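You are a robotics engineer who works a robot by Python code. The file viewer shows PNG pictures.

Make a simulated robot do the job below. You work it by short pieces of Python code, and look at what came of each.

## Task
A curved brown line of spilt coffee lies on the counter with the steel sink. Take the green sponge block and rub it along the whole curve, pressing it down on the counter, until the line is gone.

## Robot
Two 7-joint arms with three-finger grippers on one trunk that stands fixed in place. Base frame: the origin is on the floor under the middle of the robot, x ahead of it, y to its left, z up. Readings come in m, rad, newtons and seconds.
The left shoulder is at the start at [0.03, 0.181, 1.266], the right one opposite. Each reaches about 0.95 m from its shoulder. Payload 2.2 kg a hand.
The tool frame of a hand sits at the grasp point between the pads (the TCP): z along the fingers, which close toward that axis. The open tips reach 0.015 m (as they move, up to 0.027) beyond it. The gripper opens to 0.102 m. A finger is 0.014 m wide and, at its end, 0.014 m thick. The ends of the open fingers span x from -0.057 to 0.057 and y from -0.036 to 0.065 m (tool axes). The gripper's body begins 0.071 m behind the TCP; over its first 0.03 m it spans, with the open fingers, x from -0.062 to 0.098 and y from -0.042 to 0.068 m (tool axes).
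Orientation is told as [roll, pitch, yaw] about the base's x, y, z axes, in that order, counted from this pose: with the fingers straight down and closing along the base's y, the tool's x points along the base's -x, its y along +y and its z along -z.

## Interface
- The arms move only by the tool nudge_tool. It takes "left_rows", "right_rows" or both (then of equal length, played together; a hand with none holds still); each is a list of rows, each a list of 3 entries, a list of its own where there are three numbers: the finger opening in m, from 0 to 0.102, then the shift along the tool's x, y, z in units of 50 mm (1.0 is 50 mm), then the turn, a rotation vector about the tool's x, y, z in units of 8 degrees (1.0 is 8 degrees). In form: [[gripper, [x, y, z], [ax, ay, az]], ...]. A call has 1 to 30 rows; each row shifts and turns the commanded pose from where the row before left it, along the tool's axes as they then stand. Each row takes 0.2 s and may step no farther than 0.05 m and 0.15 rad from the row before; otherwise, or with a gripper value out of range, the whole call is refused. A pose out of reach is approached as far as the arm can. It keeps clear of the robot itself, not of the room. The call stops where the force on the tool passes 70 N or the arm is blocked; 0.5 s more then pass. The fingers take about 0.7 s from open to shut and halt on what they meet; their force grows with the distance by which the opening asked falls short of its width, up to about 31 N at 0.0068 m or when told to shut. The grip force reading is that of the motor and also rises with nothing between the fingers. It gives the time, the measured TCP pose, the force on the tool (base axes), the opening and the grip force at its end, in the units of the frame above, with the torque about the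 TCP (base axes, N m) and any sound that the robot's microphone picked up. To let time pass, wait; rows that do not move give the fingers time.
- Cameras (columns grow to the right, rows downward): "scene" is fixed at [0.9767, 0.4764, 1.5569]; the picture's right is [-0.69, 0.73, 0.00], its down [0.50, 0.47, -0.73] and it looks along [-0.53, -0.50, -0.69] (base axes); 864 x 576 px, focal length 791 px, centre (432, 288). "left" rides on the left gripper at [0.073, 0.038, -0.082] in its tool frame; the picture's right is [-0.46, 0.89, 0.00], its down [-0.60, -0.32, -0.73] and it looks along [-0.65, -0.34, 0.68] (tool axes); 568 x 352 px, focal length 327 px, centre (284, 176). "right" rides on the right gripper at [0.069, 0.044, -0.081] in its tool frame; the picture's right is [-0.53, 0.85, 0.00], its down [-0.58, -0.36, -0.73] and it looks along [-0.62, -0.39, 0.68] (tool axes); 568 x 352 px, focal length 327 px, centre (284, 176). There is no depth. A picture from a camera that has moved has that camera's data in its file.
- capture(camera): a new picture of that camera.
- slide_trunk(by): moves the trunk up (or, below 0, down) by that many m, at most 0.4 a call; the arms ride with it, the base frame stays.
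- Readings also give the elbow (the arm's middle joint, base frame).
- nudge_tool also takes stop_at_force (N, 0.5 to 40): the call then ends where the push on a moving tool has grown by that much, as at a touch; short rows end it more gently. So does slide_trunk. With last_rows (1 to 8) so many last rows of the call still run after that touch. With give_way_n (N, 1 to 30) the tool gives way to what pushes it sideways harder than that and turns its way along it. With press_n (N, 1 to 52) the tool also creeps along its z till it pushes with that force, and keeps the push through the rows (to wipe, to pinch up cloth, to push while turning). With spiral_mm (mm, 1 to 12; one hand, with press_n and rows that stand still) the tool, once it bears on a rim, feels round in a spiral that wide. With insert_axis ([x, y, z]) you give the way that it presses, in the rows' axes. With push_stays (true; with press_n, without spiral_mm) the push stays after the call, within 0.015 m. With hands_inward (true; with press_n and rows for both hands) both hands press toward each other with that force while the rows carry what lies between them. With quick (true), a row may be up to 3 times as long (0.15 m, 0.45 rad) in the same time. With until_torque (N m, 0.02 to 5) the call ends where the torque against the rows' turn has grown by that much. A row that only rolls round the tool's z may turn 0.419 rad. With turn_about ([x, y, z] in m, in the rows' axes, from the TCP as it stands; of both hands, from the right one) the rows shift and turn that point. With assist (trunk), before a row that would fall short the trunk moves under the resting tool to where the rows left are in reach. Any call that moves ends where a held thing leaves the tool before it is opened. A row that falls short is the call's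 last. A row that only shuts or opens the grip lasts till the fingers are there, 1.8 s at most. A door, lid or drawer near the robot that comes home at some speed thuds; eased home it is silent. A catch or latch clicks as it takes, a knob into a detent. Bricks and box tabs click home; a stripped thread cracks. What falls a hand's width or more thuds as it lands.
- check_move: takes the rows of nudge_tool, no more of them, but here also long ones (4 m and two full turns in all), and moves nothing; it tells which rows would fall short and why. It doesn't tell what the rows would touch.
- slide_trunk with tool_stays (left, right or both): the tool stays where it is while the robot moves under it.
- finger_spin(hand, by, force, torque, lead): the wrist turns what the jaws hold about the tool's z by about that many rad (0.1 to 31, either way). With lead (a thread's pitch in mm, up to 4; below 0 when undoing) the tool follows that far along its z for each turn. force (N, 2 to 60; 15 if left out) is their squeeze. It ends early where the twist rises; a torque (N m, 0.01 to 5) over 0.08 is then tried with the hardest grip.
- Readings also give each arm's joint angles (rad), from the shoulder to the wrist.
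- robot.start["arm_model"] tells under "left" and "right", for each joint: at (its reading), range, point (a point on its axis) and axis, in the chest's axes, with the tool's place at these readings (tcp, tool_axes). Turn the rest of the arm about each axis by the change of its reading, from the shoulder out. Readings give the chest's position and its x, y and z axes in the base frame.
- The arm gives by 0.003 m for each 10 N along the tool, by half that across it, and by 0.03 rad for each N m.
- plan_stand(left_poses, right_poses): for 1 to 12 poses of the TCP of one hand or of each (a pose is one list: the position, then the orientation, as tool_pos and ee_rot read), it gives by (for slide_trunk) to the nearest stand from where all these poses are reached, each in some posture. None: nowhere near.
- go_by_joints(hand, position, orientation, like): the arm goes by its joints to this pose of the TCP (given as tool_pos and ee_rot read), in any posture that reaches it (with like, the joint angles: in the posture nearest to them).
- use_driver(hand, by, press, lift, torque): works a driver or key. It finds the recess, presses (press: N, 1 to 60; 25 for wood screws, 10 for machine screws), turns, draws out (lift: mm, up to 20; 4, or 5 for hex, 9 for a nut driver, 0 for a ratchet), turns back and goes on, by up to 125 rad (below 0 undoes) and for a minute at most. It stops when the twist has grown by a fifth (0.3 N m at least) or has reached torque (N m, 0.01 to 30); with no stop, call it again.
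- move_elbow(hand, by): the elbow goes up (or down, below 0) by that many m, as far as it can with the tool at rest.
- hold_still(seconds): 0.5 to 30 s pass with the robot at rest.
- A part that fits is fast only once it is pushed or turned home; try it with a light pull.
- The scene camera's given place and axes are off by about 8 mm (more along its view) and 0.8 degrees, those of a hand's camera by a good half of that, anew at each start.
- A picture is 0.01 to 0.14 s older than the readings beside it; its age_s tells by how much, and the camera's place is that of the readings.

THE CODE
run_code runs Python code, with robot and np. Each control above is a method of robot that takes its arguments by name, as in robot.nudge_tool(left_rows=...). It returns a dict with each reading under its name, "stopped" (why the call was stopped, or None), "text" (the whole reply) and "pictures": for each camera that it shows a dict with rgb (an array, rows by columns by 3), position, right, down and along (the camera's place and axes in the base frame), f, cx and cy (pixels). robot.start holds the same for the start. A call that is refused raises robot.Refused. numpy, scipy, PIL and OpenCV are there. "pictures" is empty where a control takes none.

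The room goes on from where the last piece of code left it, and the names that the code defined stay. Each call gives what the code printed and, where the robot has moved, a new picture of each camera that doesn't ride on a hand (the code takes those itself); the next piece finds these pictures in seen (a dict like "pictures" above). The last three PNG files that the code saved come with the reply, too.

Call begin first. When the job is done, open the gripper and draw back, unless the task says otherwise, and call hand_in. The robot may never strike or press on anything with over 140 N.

Request:
begin()

```text
The code runs in /workdir/runs/start0.
clock: 0.0
left_tool_pos: [0.6087, 0.3703, 1.1387]
left_ee_rot: [-0.001, 0.0, 0.001]
left_contact_force: [-0.8, -0.1, 0.4]
left_ft_torque: [0.06, -0.01, -0.02]
left_grip_width: 0.1001
left_grasp_force: 0.1
left_joint angles: [0.239, 0.695, -0.056, 1.36, -0.386, 1.087, -0.068]
left_elbow: [0.2841, 0.3334, 1.4985]
right_tool_pos: [0.5559, -0.0772, 1.1739]
right_ee_rot: [-0.002, 0.002, 0.001]
right_contact_force: [-0.2, 0.0, -0.1]
right_ft_torque: [-0.01, 0.02, 0.01]
right_grip_width: 0.0997
right_grasp_force: 0.0
right_joint angles: [-0.272, 0.501, 0.237, 1.489, -0.393, 1.044, 0.492]
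right_elbow: [0.2657, -0.2153, 1.5463]
trunk travel left (down, up): [-0.35, 0.19]
chest position: [0.0043, 0.0017, 1.2639]
chest axes: [[1.0, 0.0002, -0.0036], [-0.0002, 1.0, -0.0009], [0.0036, 0.0009, 1.0]]
at 0 s; pictures: scene
```

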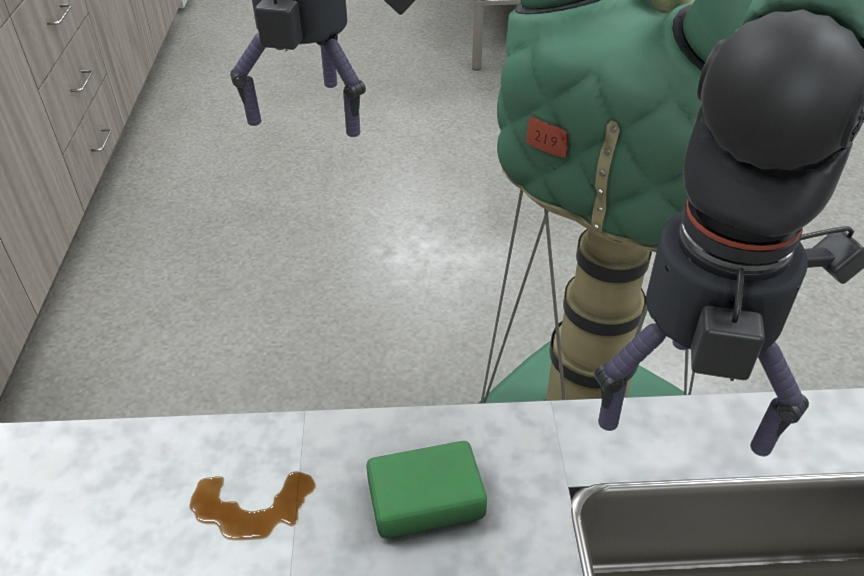

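```python
from PIL import Image
import json
print(robot.start.keys())
print(robot.start['arm_model'])
P={}
for c in ['scene','left','right']:
    r=robot.capture(camera=c)
    p=r['pictures'][c]; P[c]=p
    print(c,{k:v for k,v in p.items() if k!='rgb'})
    Image.fromarray(p['rgb']).save(f'{c}0.png')
print(r['text'])
```

```text
dict_keys(['stopped', 'text', 'clock', 'left_tool_pos', 'left_ee_rot', 'left_contact_force', 'left_ft_torque', 'left_grip_width', 'left_grasp_force', 'left_joint angles', 'left_elbow', 'right_tool_pos', 'right_ee_rot', 'right_contact_force', 'right_ft_torque', 'right_grip_width', 'right_grasp_force', 'right_joint angles', 'right_elbow', 'trunk travel left (down, up)', 'chest position', 'chest axes', 'pictures', 'arm_model'])
{'left': {'at': [0.23946, 0.69429, -0.05637, 1.35944, -0.38485, 1.08734, -0.06877], 'range': [[-2.25147, 2.25147], [-1.46608, 2.05949], [-0.45379, 1.65806], [0.03491, 2.56563], [-2.86234, 2.86234], [-2.00713, 2.00713], [-3.00197, 3.00197]], 'point': [[0.026, 0.1228, -0.1558], [0.0254, 0.1801, 0.0016], [0.1413, 0.256, 0.1275], [0.2789, 0.3313, 0.2365], [0.392, 0.3534, 0.217], [0.6003, 0.3679, 0.1091], [0.6007, 0.3679, 0.0391]], 'axis': [[-0.0034, 0.342, 0.9397], [-0.236, 0.9129, -0.3331], [-0.236, 0.9129, -0.3331], [-0.236, 0.9129, -0.3331], [-0.8861, -0.0614, 0.4594], [-0.0689, 0.9976, 0.0004], [-0.0062, -0.0009, 1.0]], 'slides': [False, False, False, False, False, False, False], 'tcp': [0.6017, 0.3681, -0.1194], 'tool_axes': [[-1.0, -0.0001, -0.0062], [-0.0001, 1.0, 0.0009], [0.0062, 0.0009, -1.0]]}, 'right': {'at': [-0.27157, 0.50161, 0.23684, 1.48964, -0.39287, 1.04371, 0.49253], 'range': [[-2.25147, 2.25147], [-1.46608, 2.05949], [-0.45379, 1.65806], [0.03491, 2.56563], [-2.86234, 2.86234], [-2.00713, 2.00713], [-3.00197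, 3.00197]], 'point': [[0.026, -0.1248, -0.156], [0.0254, -0.1824, 0.0013], [0.1115, -0.2162, 0.164], [0.2595, -0.2162, 0.2848], [0.3663, -0.1754, 0.2602], [0.546, -0.0792, 0.1432], [0.5465, -0.0791, 0.0732]], 'axis': [[0.0034, 0.3438, -0.9391], [-0.2694, 0.9046, 0.3302], [-0.2694, 0.9046, 0.3302], [-0.2694, 0.9046, 0.3302], [0.7646, 0.4094, -0.4978], [-0.473, 0.881, -0.002], [0.0061, 0.0011, -1.0]], 'slides': [False, False, False, False, False, False, False], 'tcp': [0.5474, -0.0789, -0.0853], 'tool_axes': [[-1.0, -0.0003, -0.0061], [-0.0003, 1.0, 0.0011], [0.0061, 0.0011, -1.0]]}}
scene {'position': array([0.9767, 0.4764, 1.5569]), 'right': array([-0.6867,  0.7269,  0.    ]), 'down': array([ 0.498 ,  0.4705, -0.7285]), 'along': array([-0.5295, -0.5003, -0.6851]), 'f': 791.3, 'cx': 432.0, 'cy': 288.0, 'age_s': 0.055}
left {'position': array([0.537 , 0.4085, 1.2192]), 'right': array([ 4.653e-01,  8.851e-01, -7.000e-04]), 'down': array([ 0.6039, -0.3169,  0.7313]), 'along': array([ 0.6471, -0.3408, -0.6821]), 'f': 327.2, 'cx': 284.0, 'cy': 176.0, 'age_s': 0.032}
right {'position': array([ 0.4866, -0.0331,  1.2543]), 'right': array([ 0.5337,  0.8457, -0.0013]), 'down': array([ 0.5791, -0.3643,  0.7293]), 'along': array([ 0.6163, -0.39  , -0.6842]), 'f': 327.2, 'cx': 284.0, 'cy': 176.0, 'age_s': 0.052}
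taken
at 0 s; pictures: scene0.png, left0.png, right0.png
```

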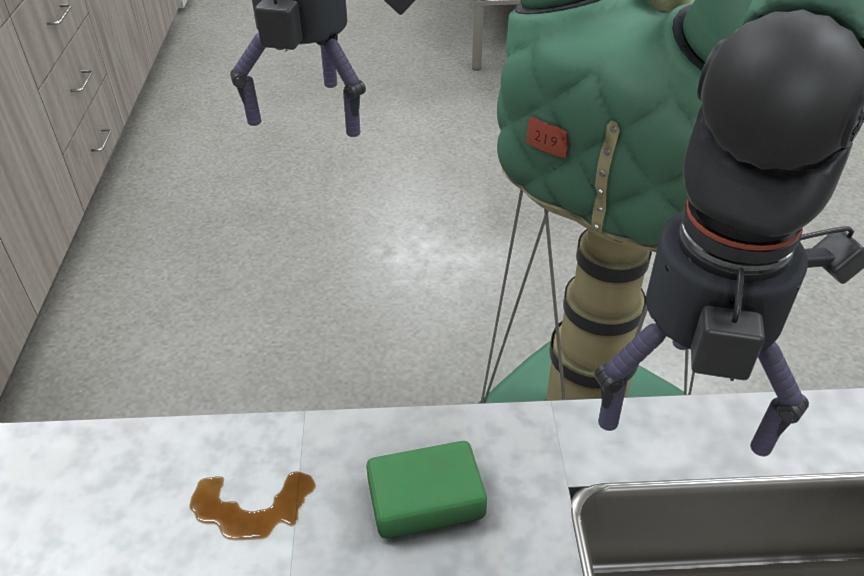

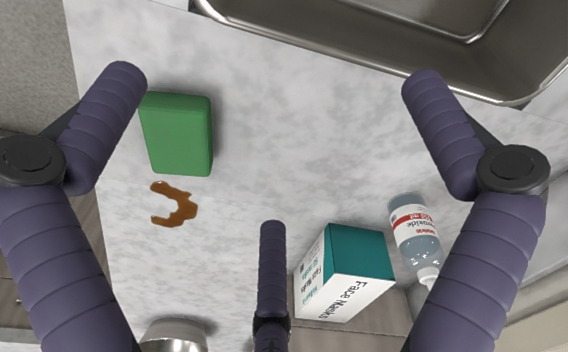

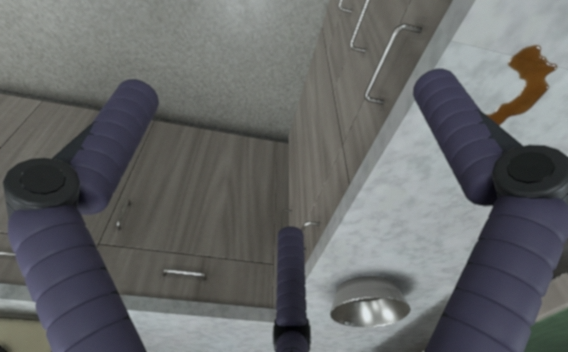

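```python
def ray(p,u,v):
    d=p['along']+p['right']*(u-p['cx'])/p['f']+p['down']*(v-p['cy'])/p['f']
    return np.array(p['position']),d/np.linalg.norm(d)
def tri(*obs):
    A=np.zeros((3,3));b=np.zeros(3)
    for p,u,v in obs:
        o,d=ray(p,u,v);M=np.eye(3)-np.outer(d,d);A+=M;b+=M@o
    x=np.linalg.solve(A,b)
    err=[np.linalg.norm(np.cross(x-ray(p,u,v)[0],ray(p,u,v)[1])) for p,u,v in obs]
    return x.round(4),np.round(err,4)
def onz(p,u,v,z):
    o,d=ray(p,u,v);return o+d*(z-o[2])/d[2]
def proj(p,x):
    d=np.array(x)-p['position'];z=d@p['along']
    return np.array([p['cx']+p['f']*(d@p['right'])/z,p['cy']+p['f']*(d@p['down'])/z])
def crop(p,box,s,name):
    im=Image.fromarray(p['rgb']).crop(box);im=im.resize((im.width*s,im.height*s),Image.BICUBIC);im.save(name)
crop(P['scene'],(170,420,510,560),4,'a.png')
crop(P['left'],(110,70,250,240),6,'b.png')
crop(P['right'],(460,30,568,140),6,'c.png')
print(tri((P['scene'],300,475),(P['left'],158,184),(P['right'],527,50)))
print(tri((P['scene'],300,475),(P['left'],158,184)))
print(tri((P['scene'],210,479),(P['left'],153,218)))
```

```text
(array([0.7563, 0.0974, 0.9208]), array([0.0004, 0.002 , 0.0022]))
(array([0.7554, 0.0965, 0.9187]), array([0., 0.]))
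(array([0.814 , 0.0334, 0.9161]), array([0.0029, 0.0029]))
at 0 s; pictures: a.png, b.png, c.png
```

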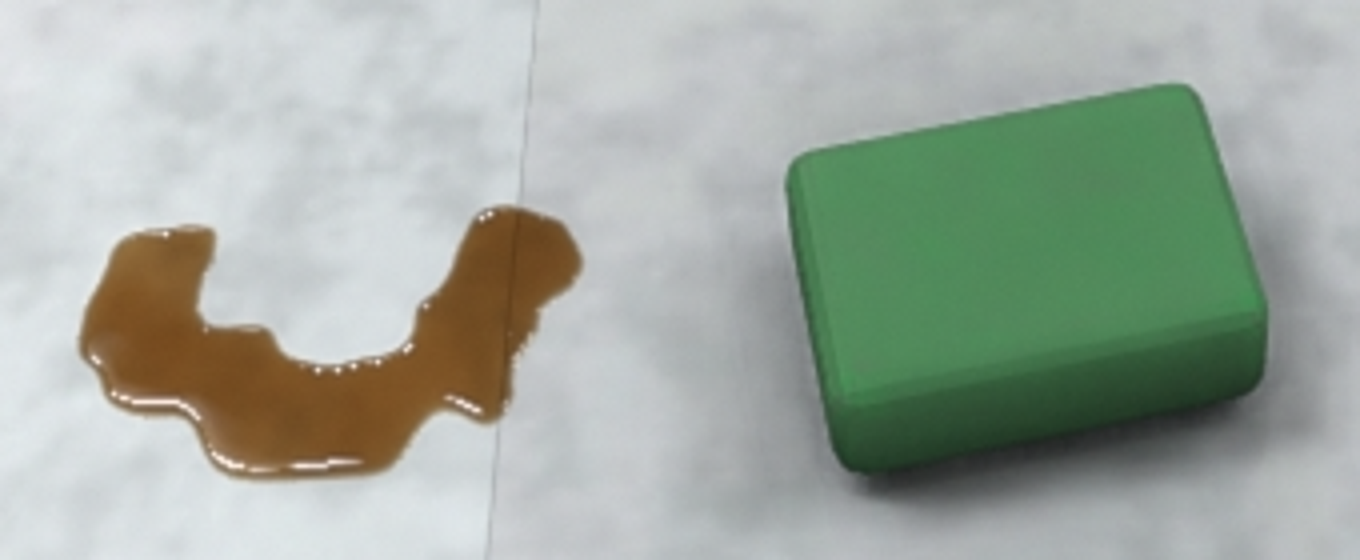

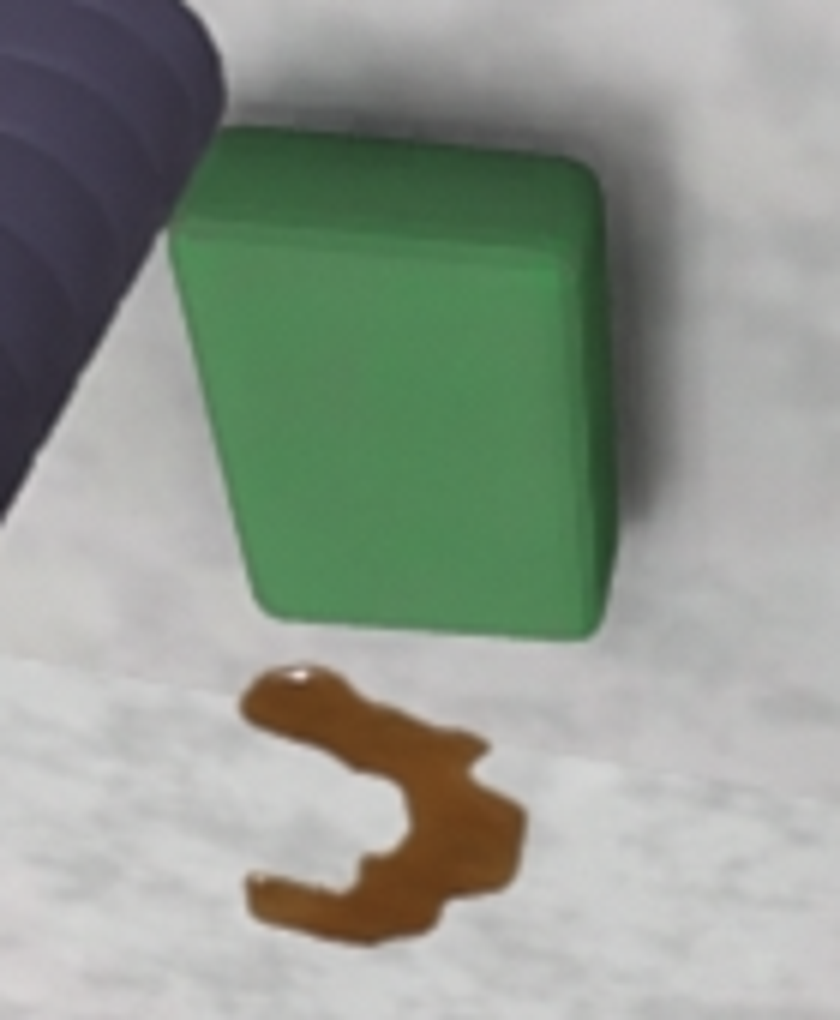

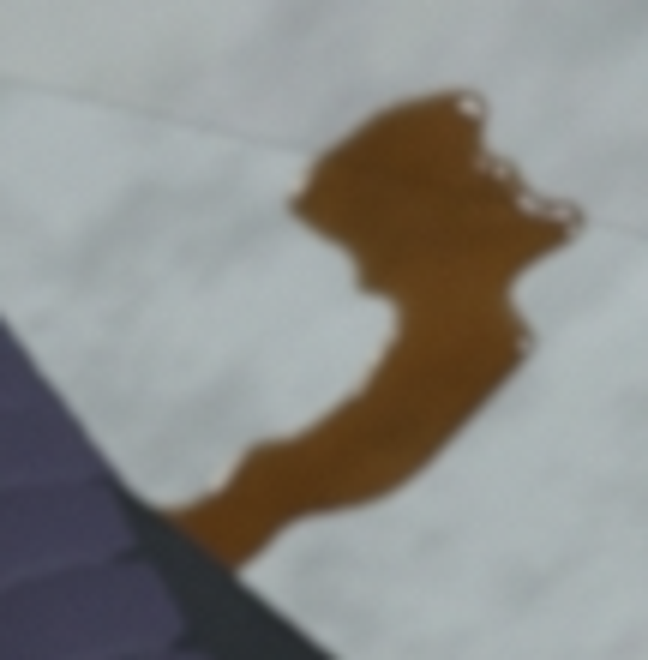

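```python
S=P['scene'];L=P['left']
cs=[tri((S,367.5,458.8),(L,153.7,172.5)),tri((S,378.8,520),(L,209,176.7)),tri((S,486.3,497.5),(L,205.8,113.7)),tri((S,468.8,440.5),(L,139,107.5))]
for c in cs: print(c)
C=np.array([c[0] for c in cs]);print(C.mean(0))
for i in range(4):
    d=C[(i+1)%4]-C[i];print(np.linalg.norm(d),np.degrees(np.arctan2(d[1],d[0])))
import cv2
def topview(p,z,x0=0.5,x1=1.05,y0=-0.15,y1=0.45,res=0.0007):
    xs=np.arange(x1,x0,-res);ys=np.arange(y1,y0,-res)
    X,Y=np.meshgrid(xs,ys,indexing='ij')
    D=np.stack([X,Y,np.full_like(X,z)],-1)-p['position']
    zz=D@p['along'];u=p['cx']+p['f']*(D@p['right'])/zz;v=p['cy']+p['f']*(D@p['down'])/zz
    u[zz<0]=-1
    im=cv2.remap(np.ascontiguousarray(p['rgb']),u.astype('f4')-0.5,v.astype('f4')-0.5,cv2.INTER_LINEAR)
    for x in np.arange(np.ceil(x0*20)/20,x1,0.05):
        r=int((x1-x)/res);cv2.line(im,(0,r),(im.shape[1],r),(0,0,255),1);cv2.putText(im,f'{x:.2f}',(0,r-2),0,0.4,(255,0,0))
    for y in np.arange(np.ceil(y0*20)/20,y1,0.05):
        c=int((y1-y)/res);cv2.line(im,(c,0),(c,im.shape[0]),(0,0,255),1);cv2.putText(im,f'{y:.2f}',(c+2,12),0,0.4,(255,0,0))
    return im
Image.fromarray(topview(S,0.92)).save('a.png');Image.fromarray(topview(L,0.92)).save('b.png');Image.fromarray(topview(P['right'],0.92)).save('c.png')
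```

```text
(array([0.7128, 0.1453, 0.9528]), array([0.0025, 0.0025]))
(array([0.749 , 0.1977, 0.9526]), array([0.002, 0.002]))
(array([0.6718, 0.2522, 0.9561]), array([0.0012, 0.0012]))
(array([0.6365, 0.2005, 0.9556]), array([0.0021, 0.0021]))
[0.692525 0.198925 0.954275]
0.06368861750736939 55.3617439470968
0.09456394661814833 144.77949329200547
0.0626037538810573 -124.3246868928102
0.09421555073341134 -35.88423487857849
at 0 s; pictures: a.png, b.png, c.png
```

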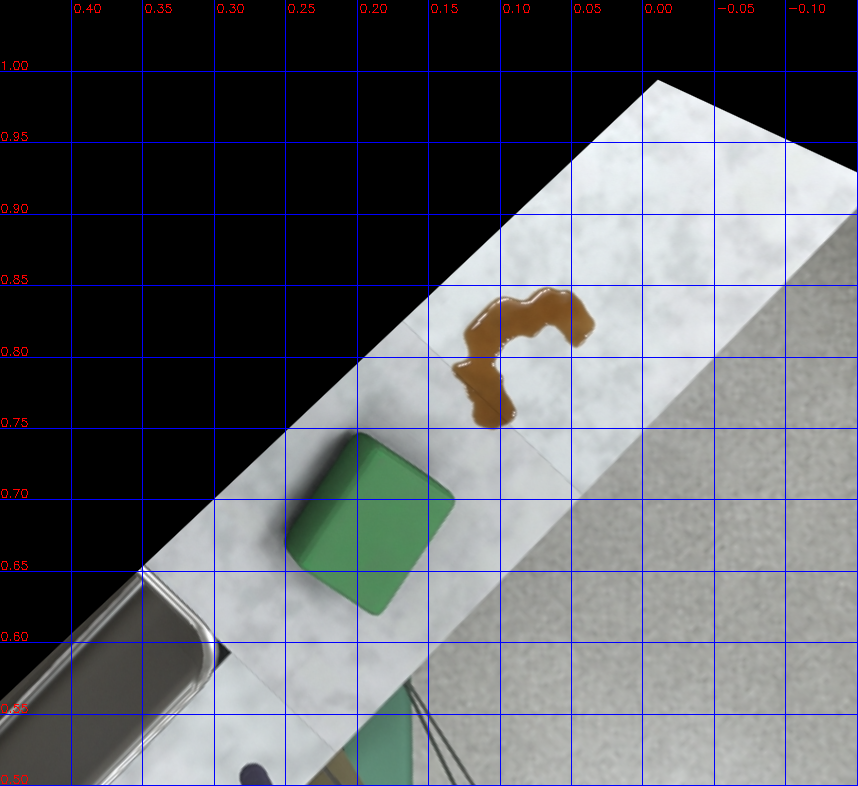

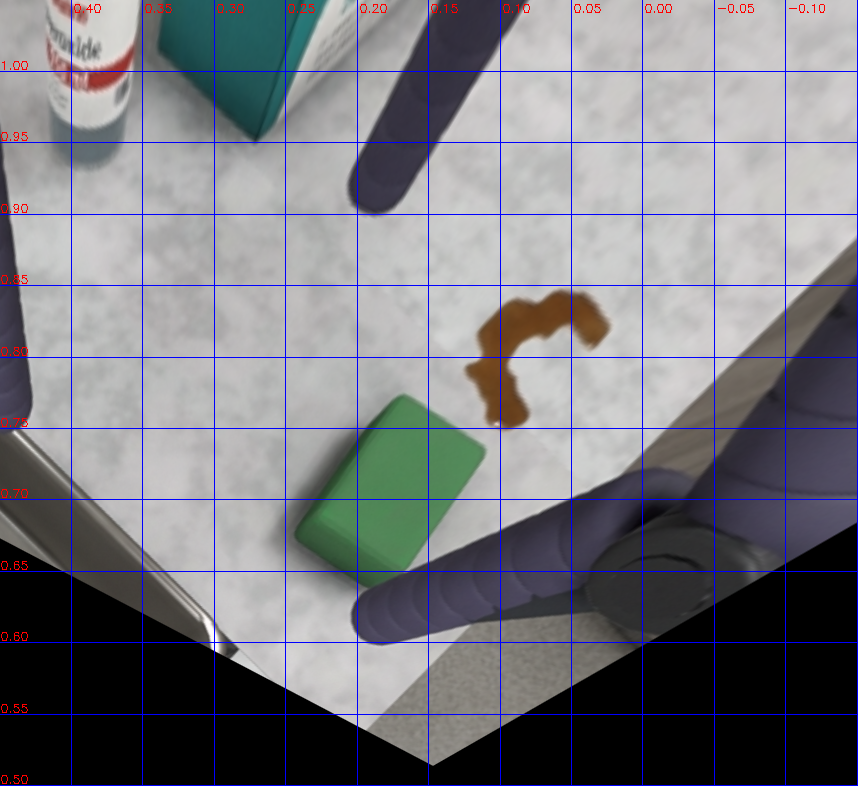

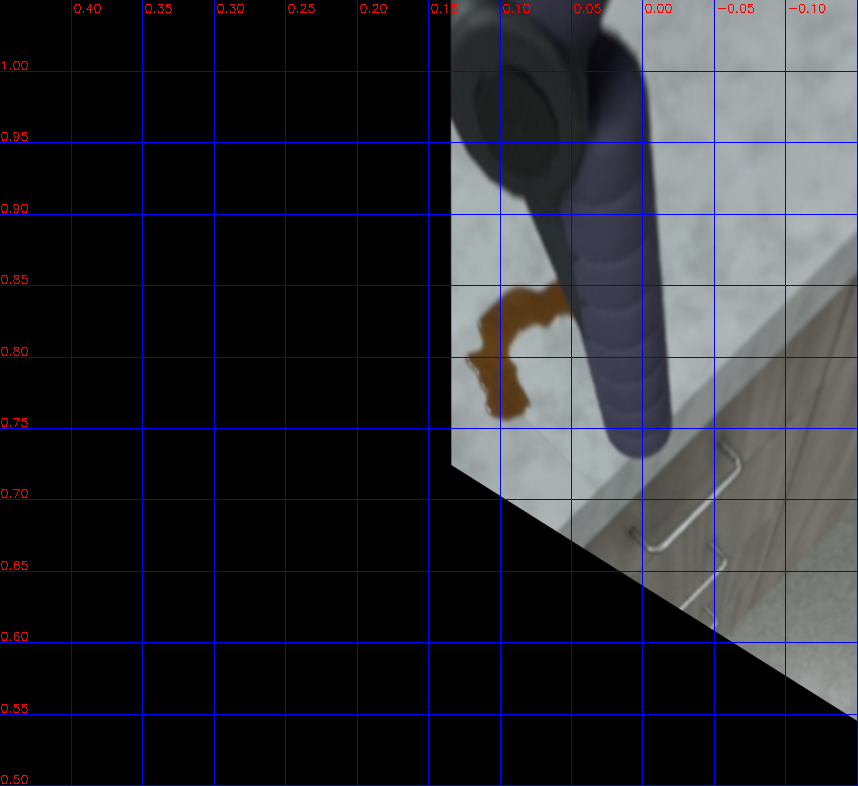

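```python
from scipy.spatial.transform import Rotation as Rot
R0=np.diag([-1.,1,-1])
def RofE(e): return Rot.from_euler('xyz',e).as_matrix()@R0
def EofR(R): return Rot.from_matrix(R@R0.T).as_euler('xyz')
def Rht(h,t):
    h=np.radians(h);t=np.radians(t)
    z=np.array([np.sin(t)*np.cos(h),np.sin(t)*np.sin(h),-np.cos(t)]);y=np.array([np.cos(t)*np.cos(h),np.cos(t)*np.sin(h),np.sin(t)])
    return np.stack([np.cross(y,z),y,z],1)
def pose(p,R): return [float(a) for a in p]+[float(a) for a in EofR(R)]
for t in [0,15,20,25,30,35,40]:
    out=[]
    for x in [0.76,0.78,0.80,0.82,0.84,0.86,0.88]:
        r=robot.plan_stand(left_poses=[pose([x,0.06,0.96],Rht(-8,t))])
        out.append(r.get('by'))
    print(t,out)
print(r)
```

```text
0 [None, None, None, None, None, None, None]
15 [0.0, None, None, None, None, None, None]
20 [-0.1, 0.0, None, None, None, None, None]
25 [-0.1, -0.1, -0.1, None, None, None, None]
30 [-0.1, -0.1, -0.1, -0.1, None, None, None]
35 [-0.1, -0.1, -0.1, -0.1, -0.1, None, None]
40 [-0.1, -0.1, -0.1, -0.1, -0.1, None, None]
{'stopped': None, 'text': 'by: None', 'by': None, 'pictures': {}}
at 0 s; pictures: scene
```

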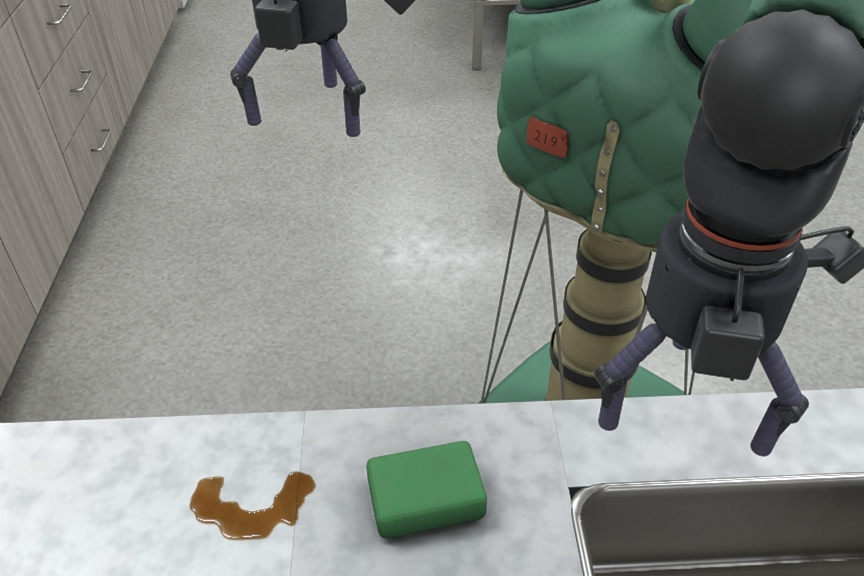

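```python
state={}
def upd(r):
    for k,v in r.items():
        if k not in('pictures',): state[k]=v
    return r
upd(robot.start)
def cur(hand): return np.array(state[hand+'_tool_pos'],float),RofE(state[hand+'_ee_rot'])
def rows_to(p0,R0_,wps,g,step=0.03,astep=0.1):
    rows=[];p=np.array(p0,float);R=R0_.copy()
    for (p1,R1) in wps:
        p1=np.array(p1,float);rv=Rot.from_matrix(R.T@R1).as_rotvec()
        n=int(max(1,np.ceil(np.linalg.norm(p1-p)/step-1e-9),np.ceil(np.linalg.norm(rv)/astep-1e-9)))
        dp=(p1-p)/n;dR=Rot.from_rotvec(rv/n).as_matrix()
        for i in range(n):
            rows.append([float(g),[float(a) for a in R.T@dp/0.05],[float(a) for a in rv/n/np.radians(8)]])
            R=R@dR;p=p+dp
    return rows
def show(r,hand):
    print('t',r.get('clock'),'stopped',r.get('stopped'),'pos',r[hand+'_tool_pos'],'rot',r[hand+'_ee_rot'],'F',r[hand+'_contact_force'],'T',r[hand+'_ft_torque'],'w',r[hand+'_grip_width'],'gf',r[hand+'_grasp_force'])
def go(hand,wps,g,step=0.03,astep=0.1,check=False,**kw):
    p,R=cur(hand);rows=rows_to(p,R,wps,g,step,astep)
    if check:
        print(robot.check_move(**{hand+'_rows':rows})['text']);return
    r=upd(robot.nudge_tool(**{hand+'_rows':rows},**kw));show(r,hand);return r
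def snap(c,name=None,s=1):
    p=robot.capture(camera=c)['pictures'][c]
    if name:
        im=Image.fromarray(p['rgb']);im.resize((im.width*s,im.height*s),Image.BICUBIC).save(name)
    return p
Rr=RofE([0,0,np.radians(70)])
go('right',[([0.56,-0.22,1.25],Rr)],0.1,check=True)
go('left',[([0.6087,0.3703,1.2],cur('left')[1])],0.1,check=True)
```

```text
every row is in reach
every row is in reach
at 0 s; pictures: scene
```

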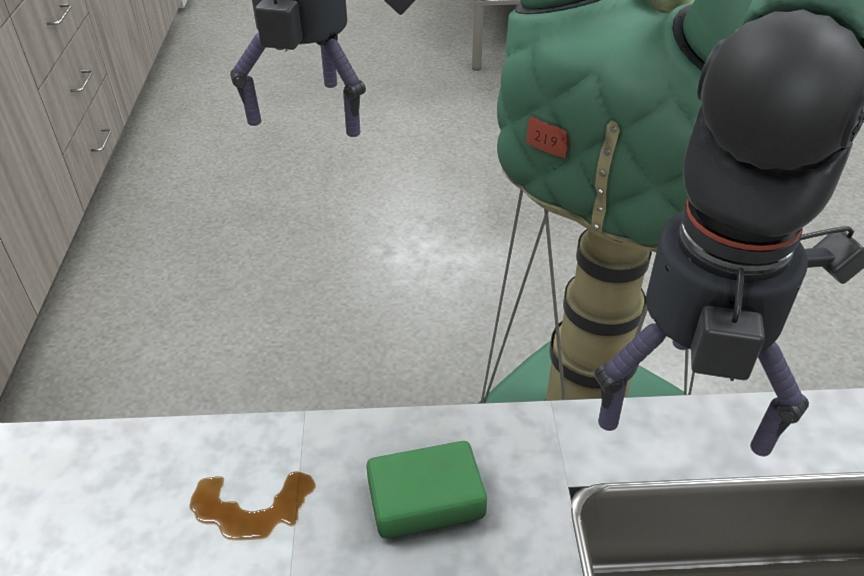

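```python
go('right',[([0.56,-0.22,1.25],Rr)],0.1)
go('left',[([0.6087,0.3703,1.2],cur('left')[1])],0.1)
r=upd(robot.slide_trunk(by=-0.1));print(r['text'])
P['right1']=snap('right','a.png',2);P['left1']=snap('left','b.png',2)
H0=-35.5;T=35
Rg=Rht(H0,T)
go('left',[([0.66,0.225,1.06],Rg)],0.102,check=True,astep=0.14)
```

```text
t 3.2 stopped None pos [0.5599, -0.2209, 1.2494] rot [0.003, -0.001, 1.221] F [-0.5, 0.0, -0.2] T [0.02, 0.01, 0.02] w 0.0997 gf 0.1
t 5.1 stopped None pos [0.6076, 0.3706, 1.2001] rot [-0.001, 0.0, 0.001] F [0.4, -0.2, -0.1] T [0.01, -0.01, 0.0] w 0.1001 gf 0.2
clock: 6.8
left_tool_pos: [0.6066, 0.3702, 1.1017]
left_ee_rot: [-0.001, -0.002, 0.001]
left_contact_force: [0.3, -0.1, -0.2]
left_ft_torque: [-0.03, 0.02, -0.02]
left_grip_width: 0.1001
left_grasp_force: 0.1
left_joint angles: [0.206, 0.691, -0.18, 1.358, -0.365, 1.216, -0.087]
left_elbow: [0.2699, 0.3266, 1.4199]
right_tool_pos: [0.5599, -0.2208, 1.1519]
right_ee_rot: [0.001, -0.001, 1.221]
right_contact_force: [0.5, -0.3, 0.0]
right_ft_torque: [0.01, 0.02, -0.03]
right_grip_width: 0.0997
right_grasp_force: 0.2
right_joint angles: [-0.072, 0.396, 0.096, 1.485, -0.375, 1.211, -1.011]
right_elbow: [0.2215, -0.2786, 1.4738]
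trunk travel left (down, up): [-0.25, 0.29]
chest position: [0.0043, 0.0002, 1.1651]
chest axes: [[1.0, 0.0, -0.0035], [0.0, 1.0, -0.0005], [0.0035, 0.0005, 1.0]]
every row is in reach
at 7 s; pictures: scene, a.png, b.png
```

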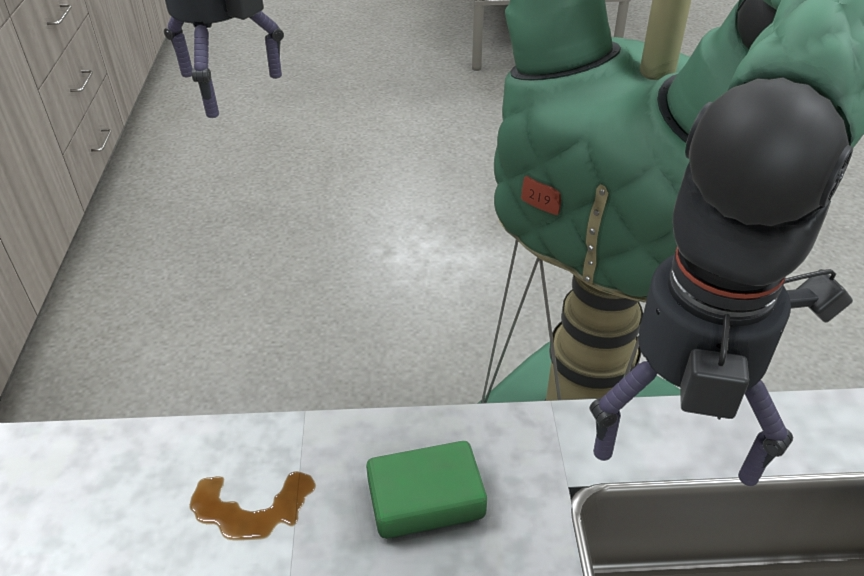

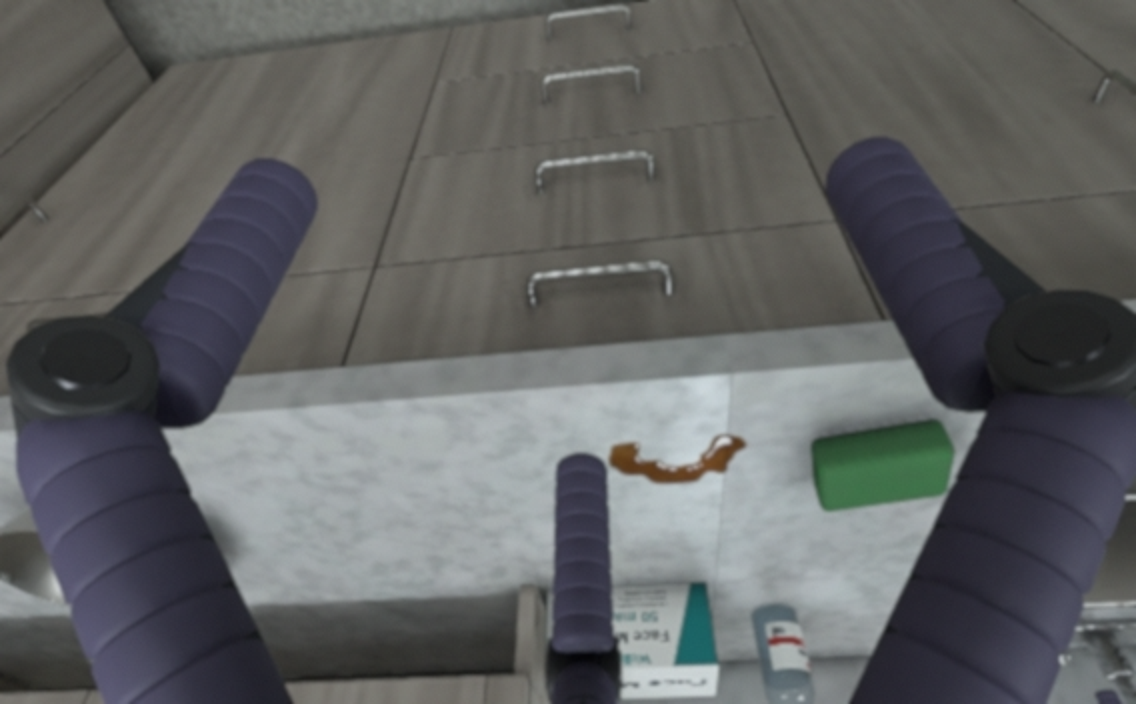

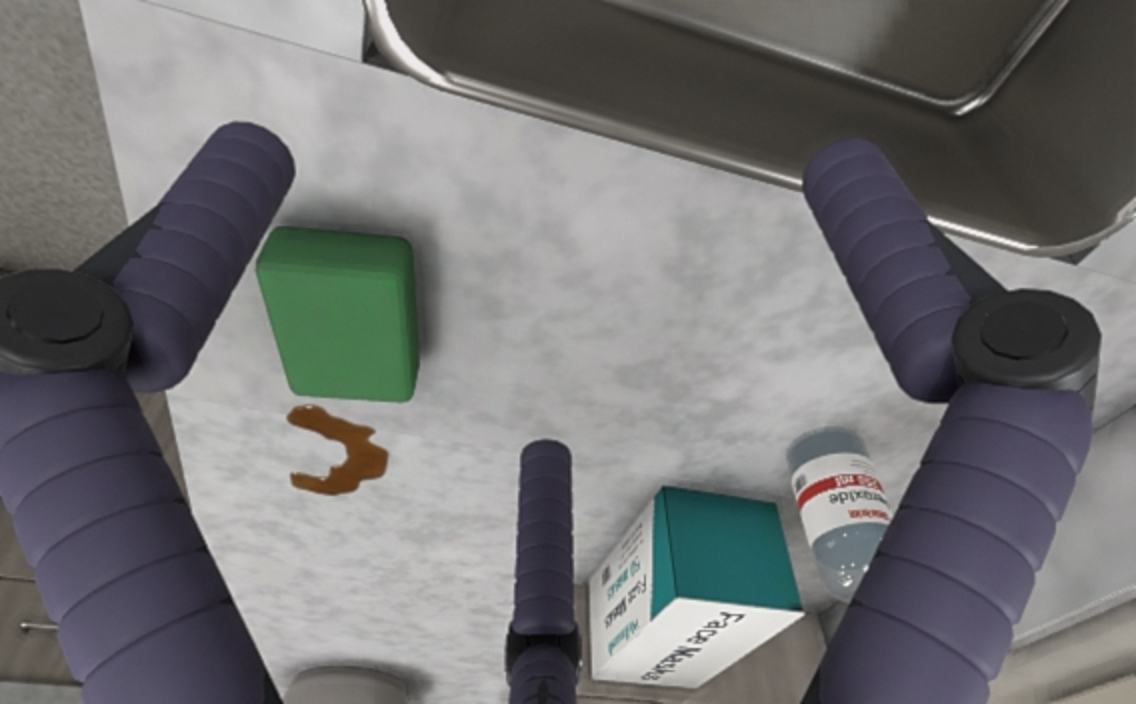

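```python
go('left',[([0.66,0.225,1.06],Rg)],0.102,astep=0.12)
print(state['left_joint angles'],state['left_elbow'])
P['left2']=snap('left','b.png',2);P['right2']=snap('right','a.png',2)
```

```text
t 11.3 stopped None pos [0.6616, 0.2258, 1.0605] rot [0.609, -0.001, -2.19] F [-0.7, 0.8, -1.2] T [0.02, -0.03, -0.02] w 0.1001 gf 0.0
[0.159, 0.564, -0.017, 1.674, 0.244, 0.457, -2.632] [0.2569, 0.3171, 1.4322]
at 11 s; pictures: scene, b.png, a.png
```

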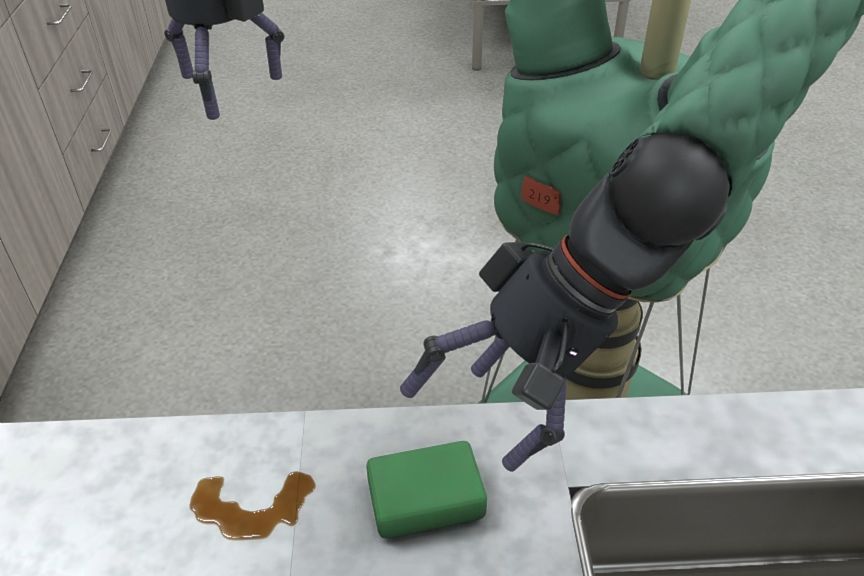

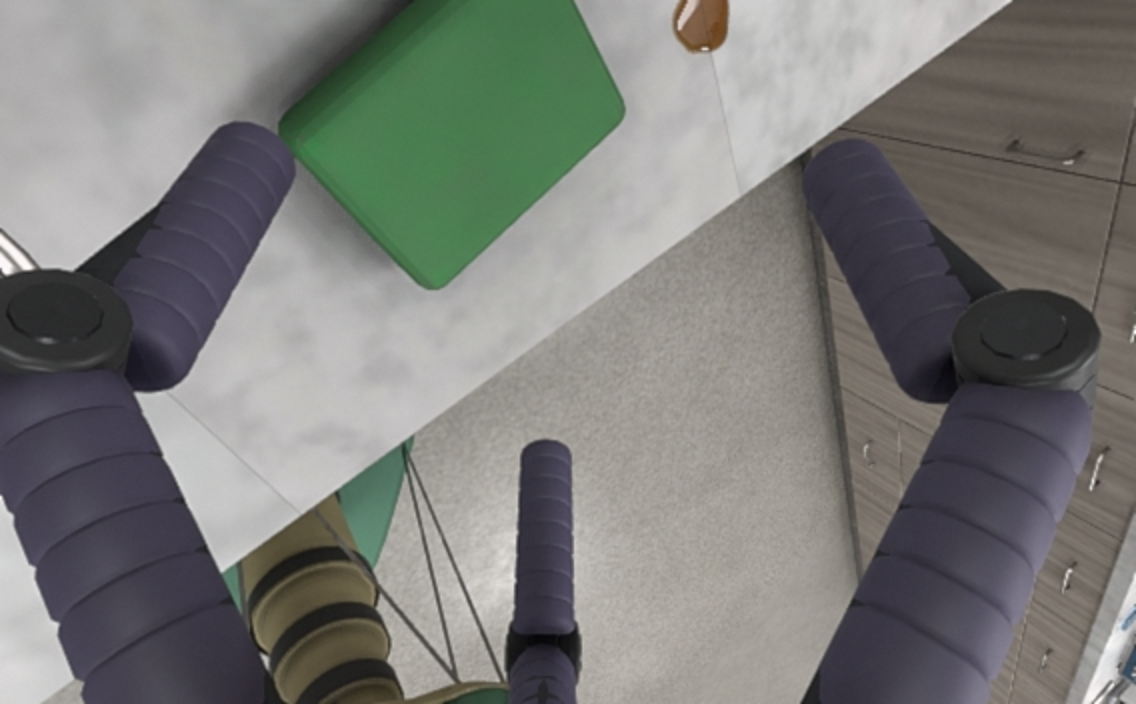

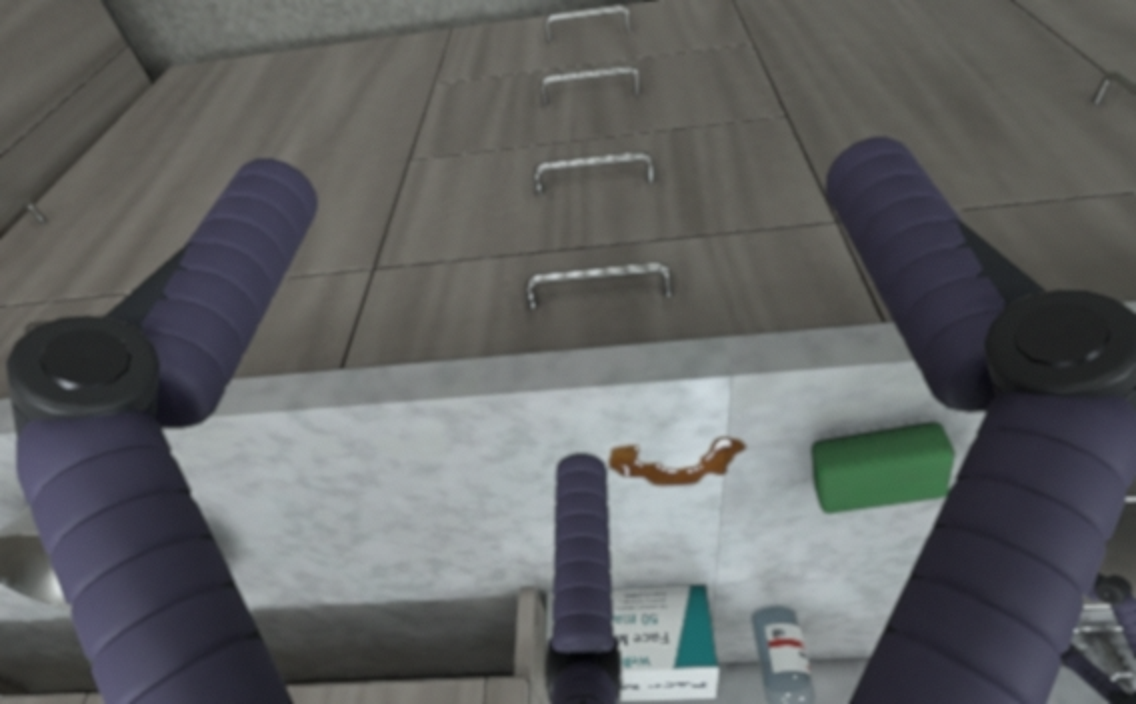

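```python
from scipy.optimize import least_squares
def gmask(p):
    a=p['rgb'].astype(float);m=((a[...,1]>1.25*a[...,0])&(a[...,1]>1.22*a[...,2])&(a[...,1]>25)).astype('u1')
    return m
def sil(p,guess):
    m=gmask(p);n,lab=cv2.connectedComponents(m);u,v=proj(p,guess)
    u=int(np.clip(u,0,m.shape[1]-1));v=int(np.clip(v,0,m.shape[0]-1))
    mm=(lab==lab[v,u]).astype('u1')
    c=max(cv2.findContours(mm,cv2.RETR_EXTERNAL,cv2.CHAIN_APPROX_NONE)[0],key=len)[:,0,:].astype(float)+0.5
    # drop border and finger-adjacent points
    a=p['rgb'].astype(float);pur=((a[...,2]>a[...,1]*1.08)&(a[...,2]<150)).astype('u1');pur=cv2.dilate(pur,np.ones((7,7)))
    k=[(2<x<m.shape[1]-2 and 2<y<m.shape[0]-2 and not pur[int(y),int(x)]) for x,y in c]
    return c[k][::3]
sph=np.random.RandomState(0).randn(300,3);sph/=np.linalg.norm(sph,axis=1)[:,None]
def boxpts(q):
    cx,cy,cz,h,l,w,t,r=q
    co=np.array([[a*(l/2-r),b*(w/2-r),c*(t/2-r)] for a in(-1,1) for b in(-1,1) for c in(-1,1)])
    pts=(co[:,None,:]+r*sph[None]).reshape(-1,3)
    return pts@Rot.from_euler('z',h).as_matrix().T+[cx,cy,cz]
def adj(p,e):
    B=np.stack([p['right'],p['down'],p['along']],1);B2=B@Rot.from_rotvec(e[3:]).as_matrix()
    q=dict(p);q['position']=p['position']+B@e[:3];q['right'],q['down'],q['along']=B2.T;return q
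def projN(p,X):
    d=X-p['position'];z=d@p['along'];return np.stack([p['cx']+p['f']*(d@p['right'])/z,p['cy']+p['f']*(d@p['down'])/z],1)
from scipy.spatial import ConvexHull
views=[('scene','scene'),('left','left'),('left1','left'),('left2','left'),('right1','right')]
sils={k:sil(P[k],[0.692,0.198,0.95]) for k,_ in views}
ci={'scene':0,'left':1,'right':2}
def res(x):
    X=boxpts(x[:8]);out=[]
    for k,c in views:
        p=adj(P[k],x[8+6*ci[c]:14+6*ci[c]]);eq=ConvexHull(projN(p,X)).equations
        d=(sils[k]@eq[:,:2].T+eq[:,2]).max(1)+0.5
        out.append(d/np.sqrt(len(d))*3)
    sig=np.r_[[0.005]*3,[0.008]*3,[0.003]*3,[0.005]*3,[0.003]*3,[0.005]*3]
    out.append(x[8:]/sig)
    return np.concatenate(out)
x0=np.r_[0.692,0.198,0.937,np.radians(-35.5),0.095,0.064,0.035,0.006,np.zeros(18)]
sol=least_squares(res,x0,x_scale=0.01,diff_step=None,loss='soft_l1')
print(sol.x[:8].round(4),np.degrees(sol.x[3]),sol.cost);print(sol.x[8:].reshape(3,6).round(4))
E={c:sol.x[8+6*i:14+6*i] for c,i in ci.items()}
print('counter z',sol.x[2]-sol.x[6]/2)
```

```text
[ 0.6915  0.1997  0.9394 -0.5982  0.0965  0.0679  0.0339  0.0075] -34.27530479351565 5.96384825037887
[[-0.0002 -0.0002  0.0063  0.0013  0.001   0.002 ]
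 [ 0.0023 -0.0014 -0.0019  0.0016  0.0027  0.0001]
 [ 0.0009 -0.0018 -0.0014  0.0012  0.0025 -0.0014]]
counter z 0.9224245445323244
at 11 s; pictures: none, as the robot has not moved
```

```python
SP0=sol.x[:8].copy()
H0=-34.3;Rg=Rht(H0,T);dirh=np.array([np.cos(np.radians(H0)),np.sin(np.radians(H0)),0])
G=np.array([0.6915,0.1997,0.962])+0.013*dirh
go('left',[(G+[0,0,0.05],Rg),(G+[0,0,0.032],Rg)],0.102,step=0.015)
P['left3']=snap('left','b.png',2);P['right3']=snap('right','a.png',2)
Rm=cur('left')[1];print(G,Rot.from_matrix(Rg.T@Rm).as_rotvec())
```

```text
t 13.2 stopped None pos [0.7013, 0.1916, 0.9931] rot [0.606, 0.001, -2.169] F [0.3, 0.0, 0.2] T [-0.01, 0.01, 0.0] w 0.1001 gf 0.1
[0.70223928 0.19237416 0.962     ] [0.00486546 0.00107448 0.00020705]
at 13 s; pictures: scene, b.png, a.png
```

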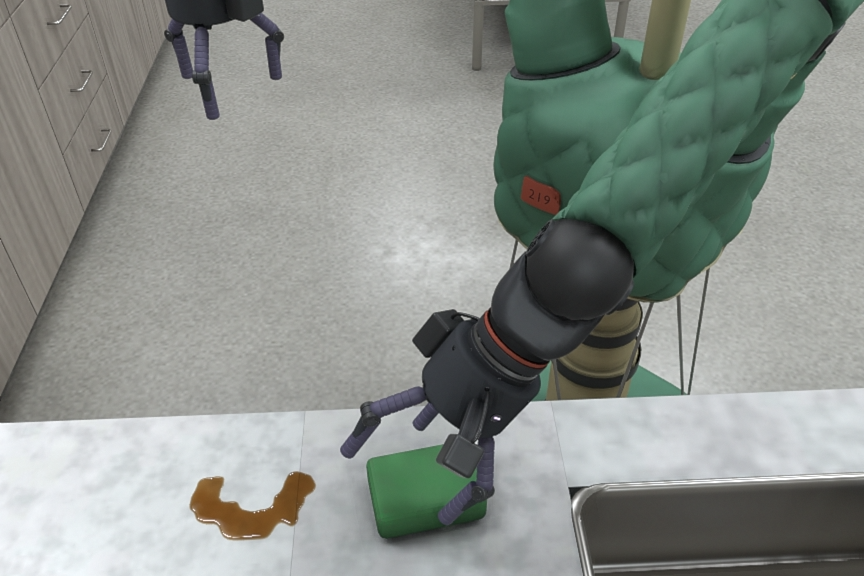

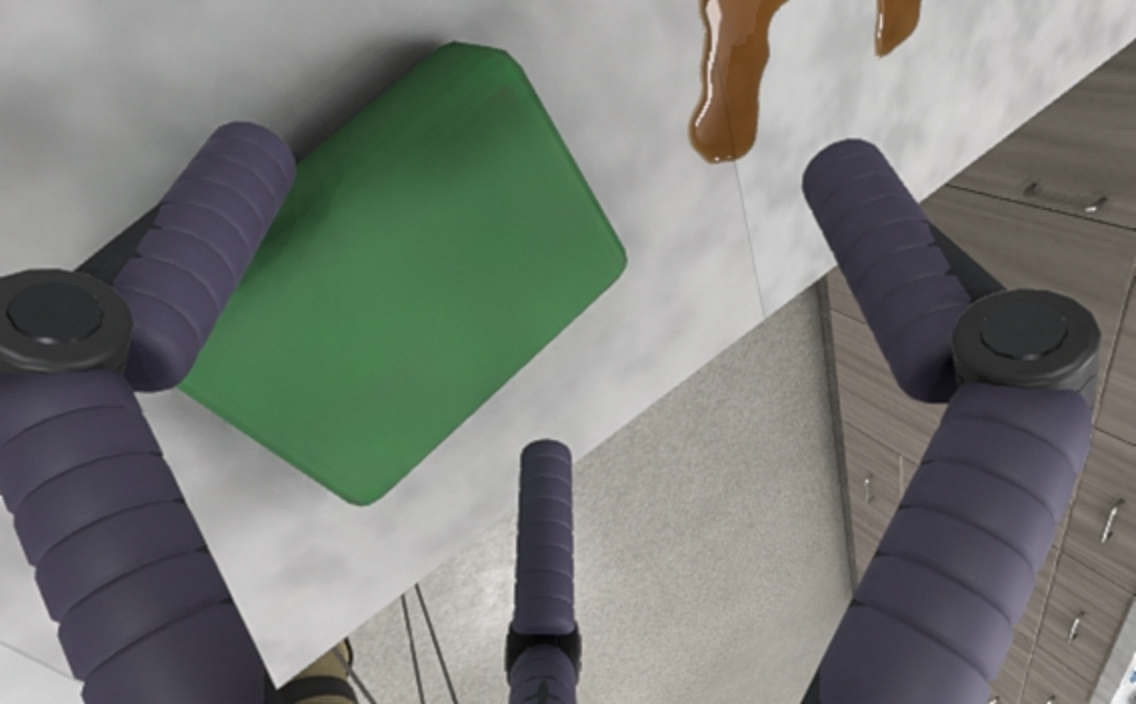

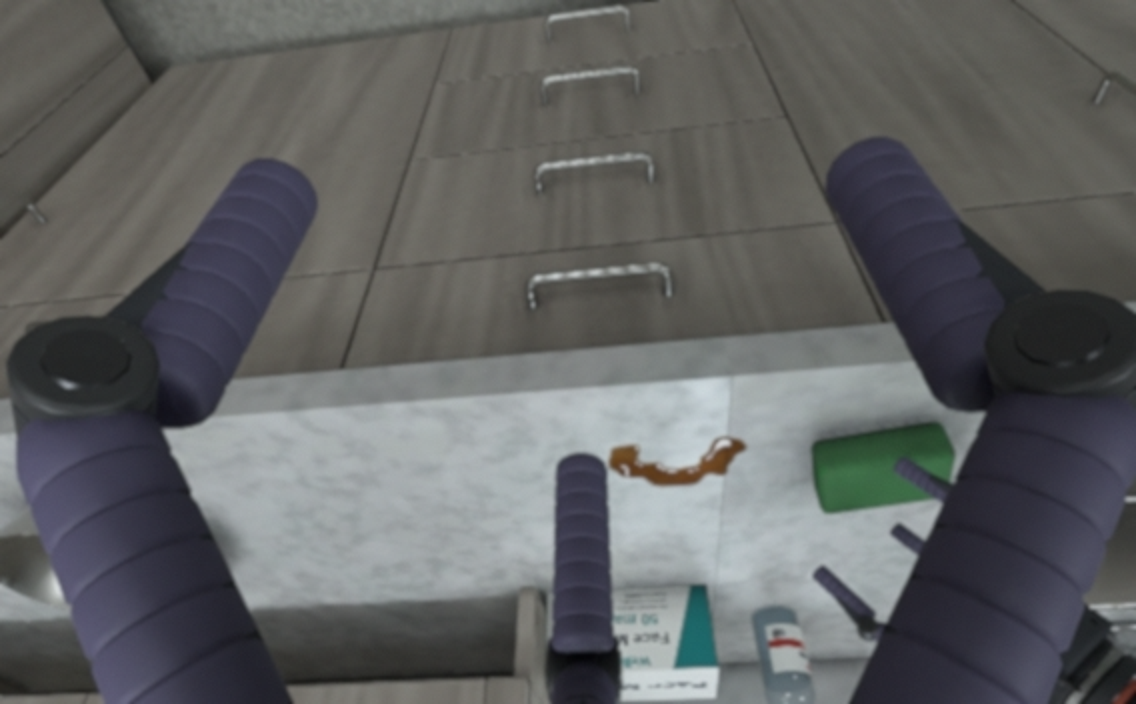

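```python
go('left',[(G+[0,0,0.001],Rg)],0.102,step=0.003,stop_at_force=4)
P['left4']=snap('left','b.png',2);P['right4']=snap('right');crop(P['right4'],(370,180,520,320),6,'a.png')
s=snap('scene');crop(s,(300,380,560,570),4,'c.png')
```

```text
t 15.9 stopped None pos [0.7038, 0.1919, 0.9626] rot [0.615, -0.003, -2.169] F [-0.5, 0.3, 0.1] T [0.02, 0.0, -0.03] w 0.1001 gf 0.0
at 16 s; pictures: scene, b.png, a.png, c.png
```

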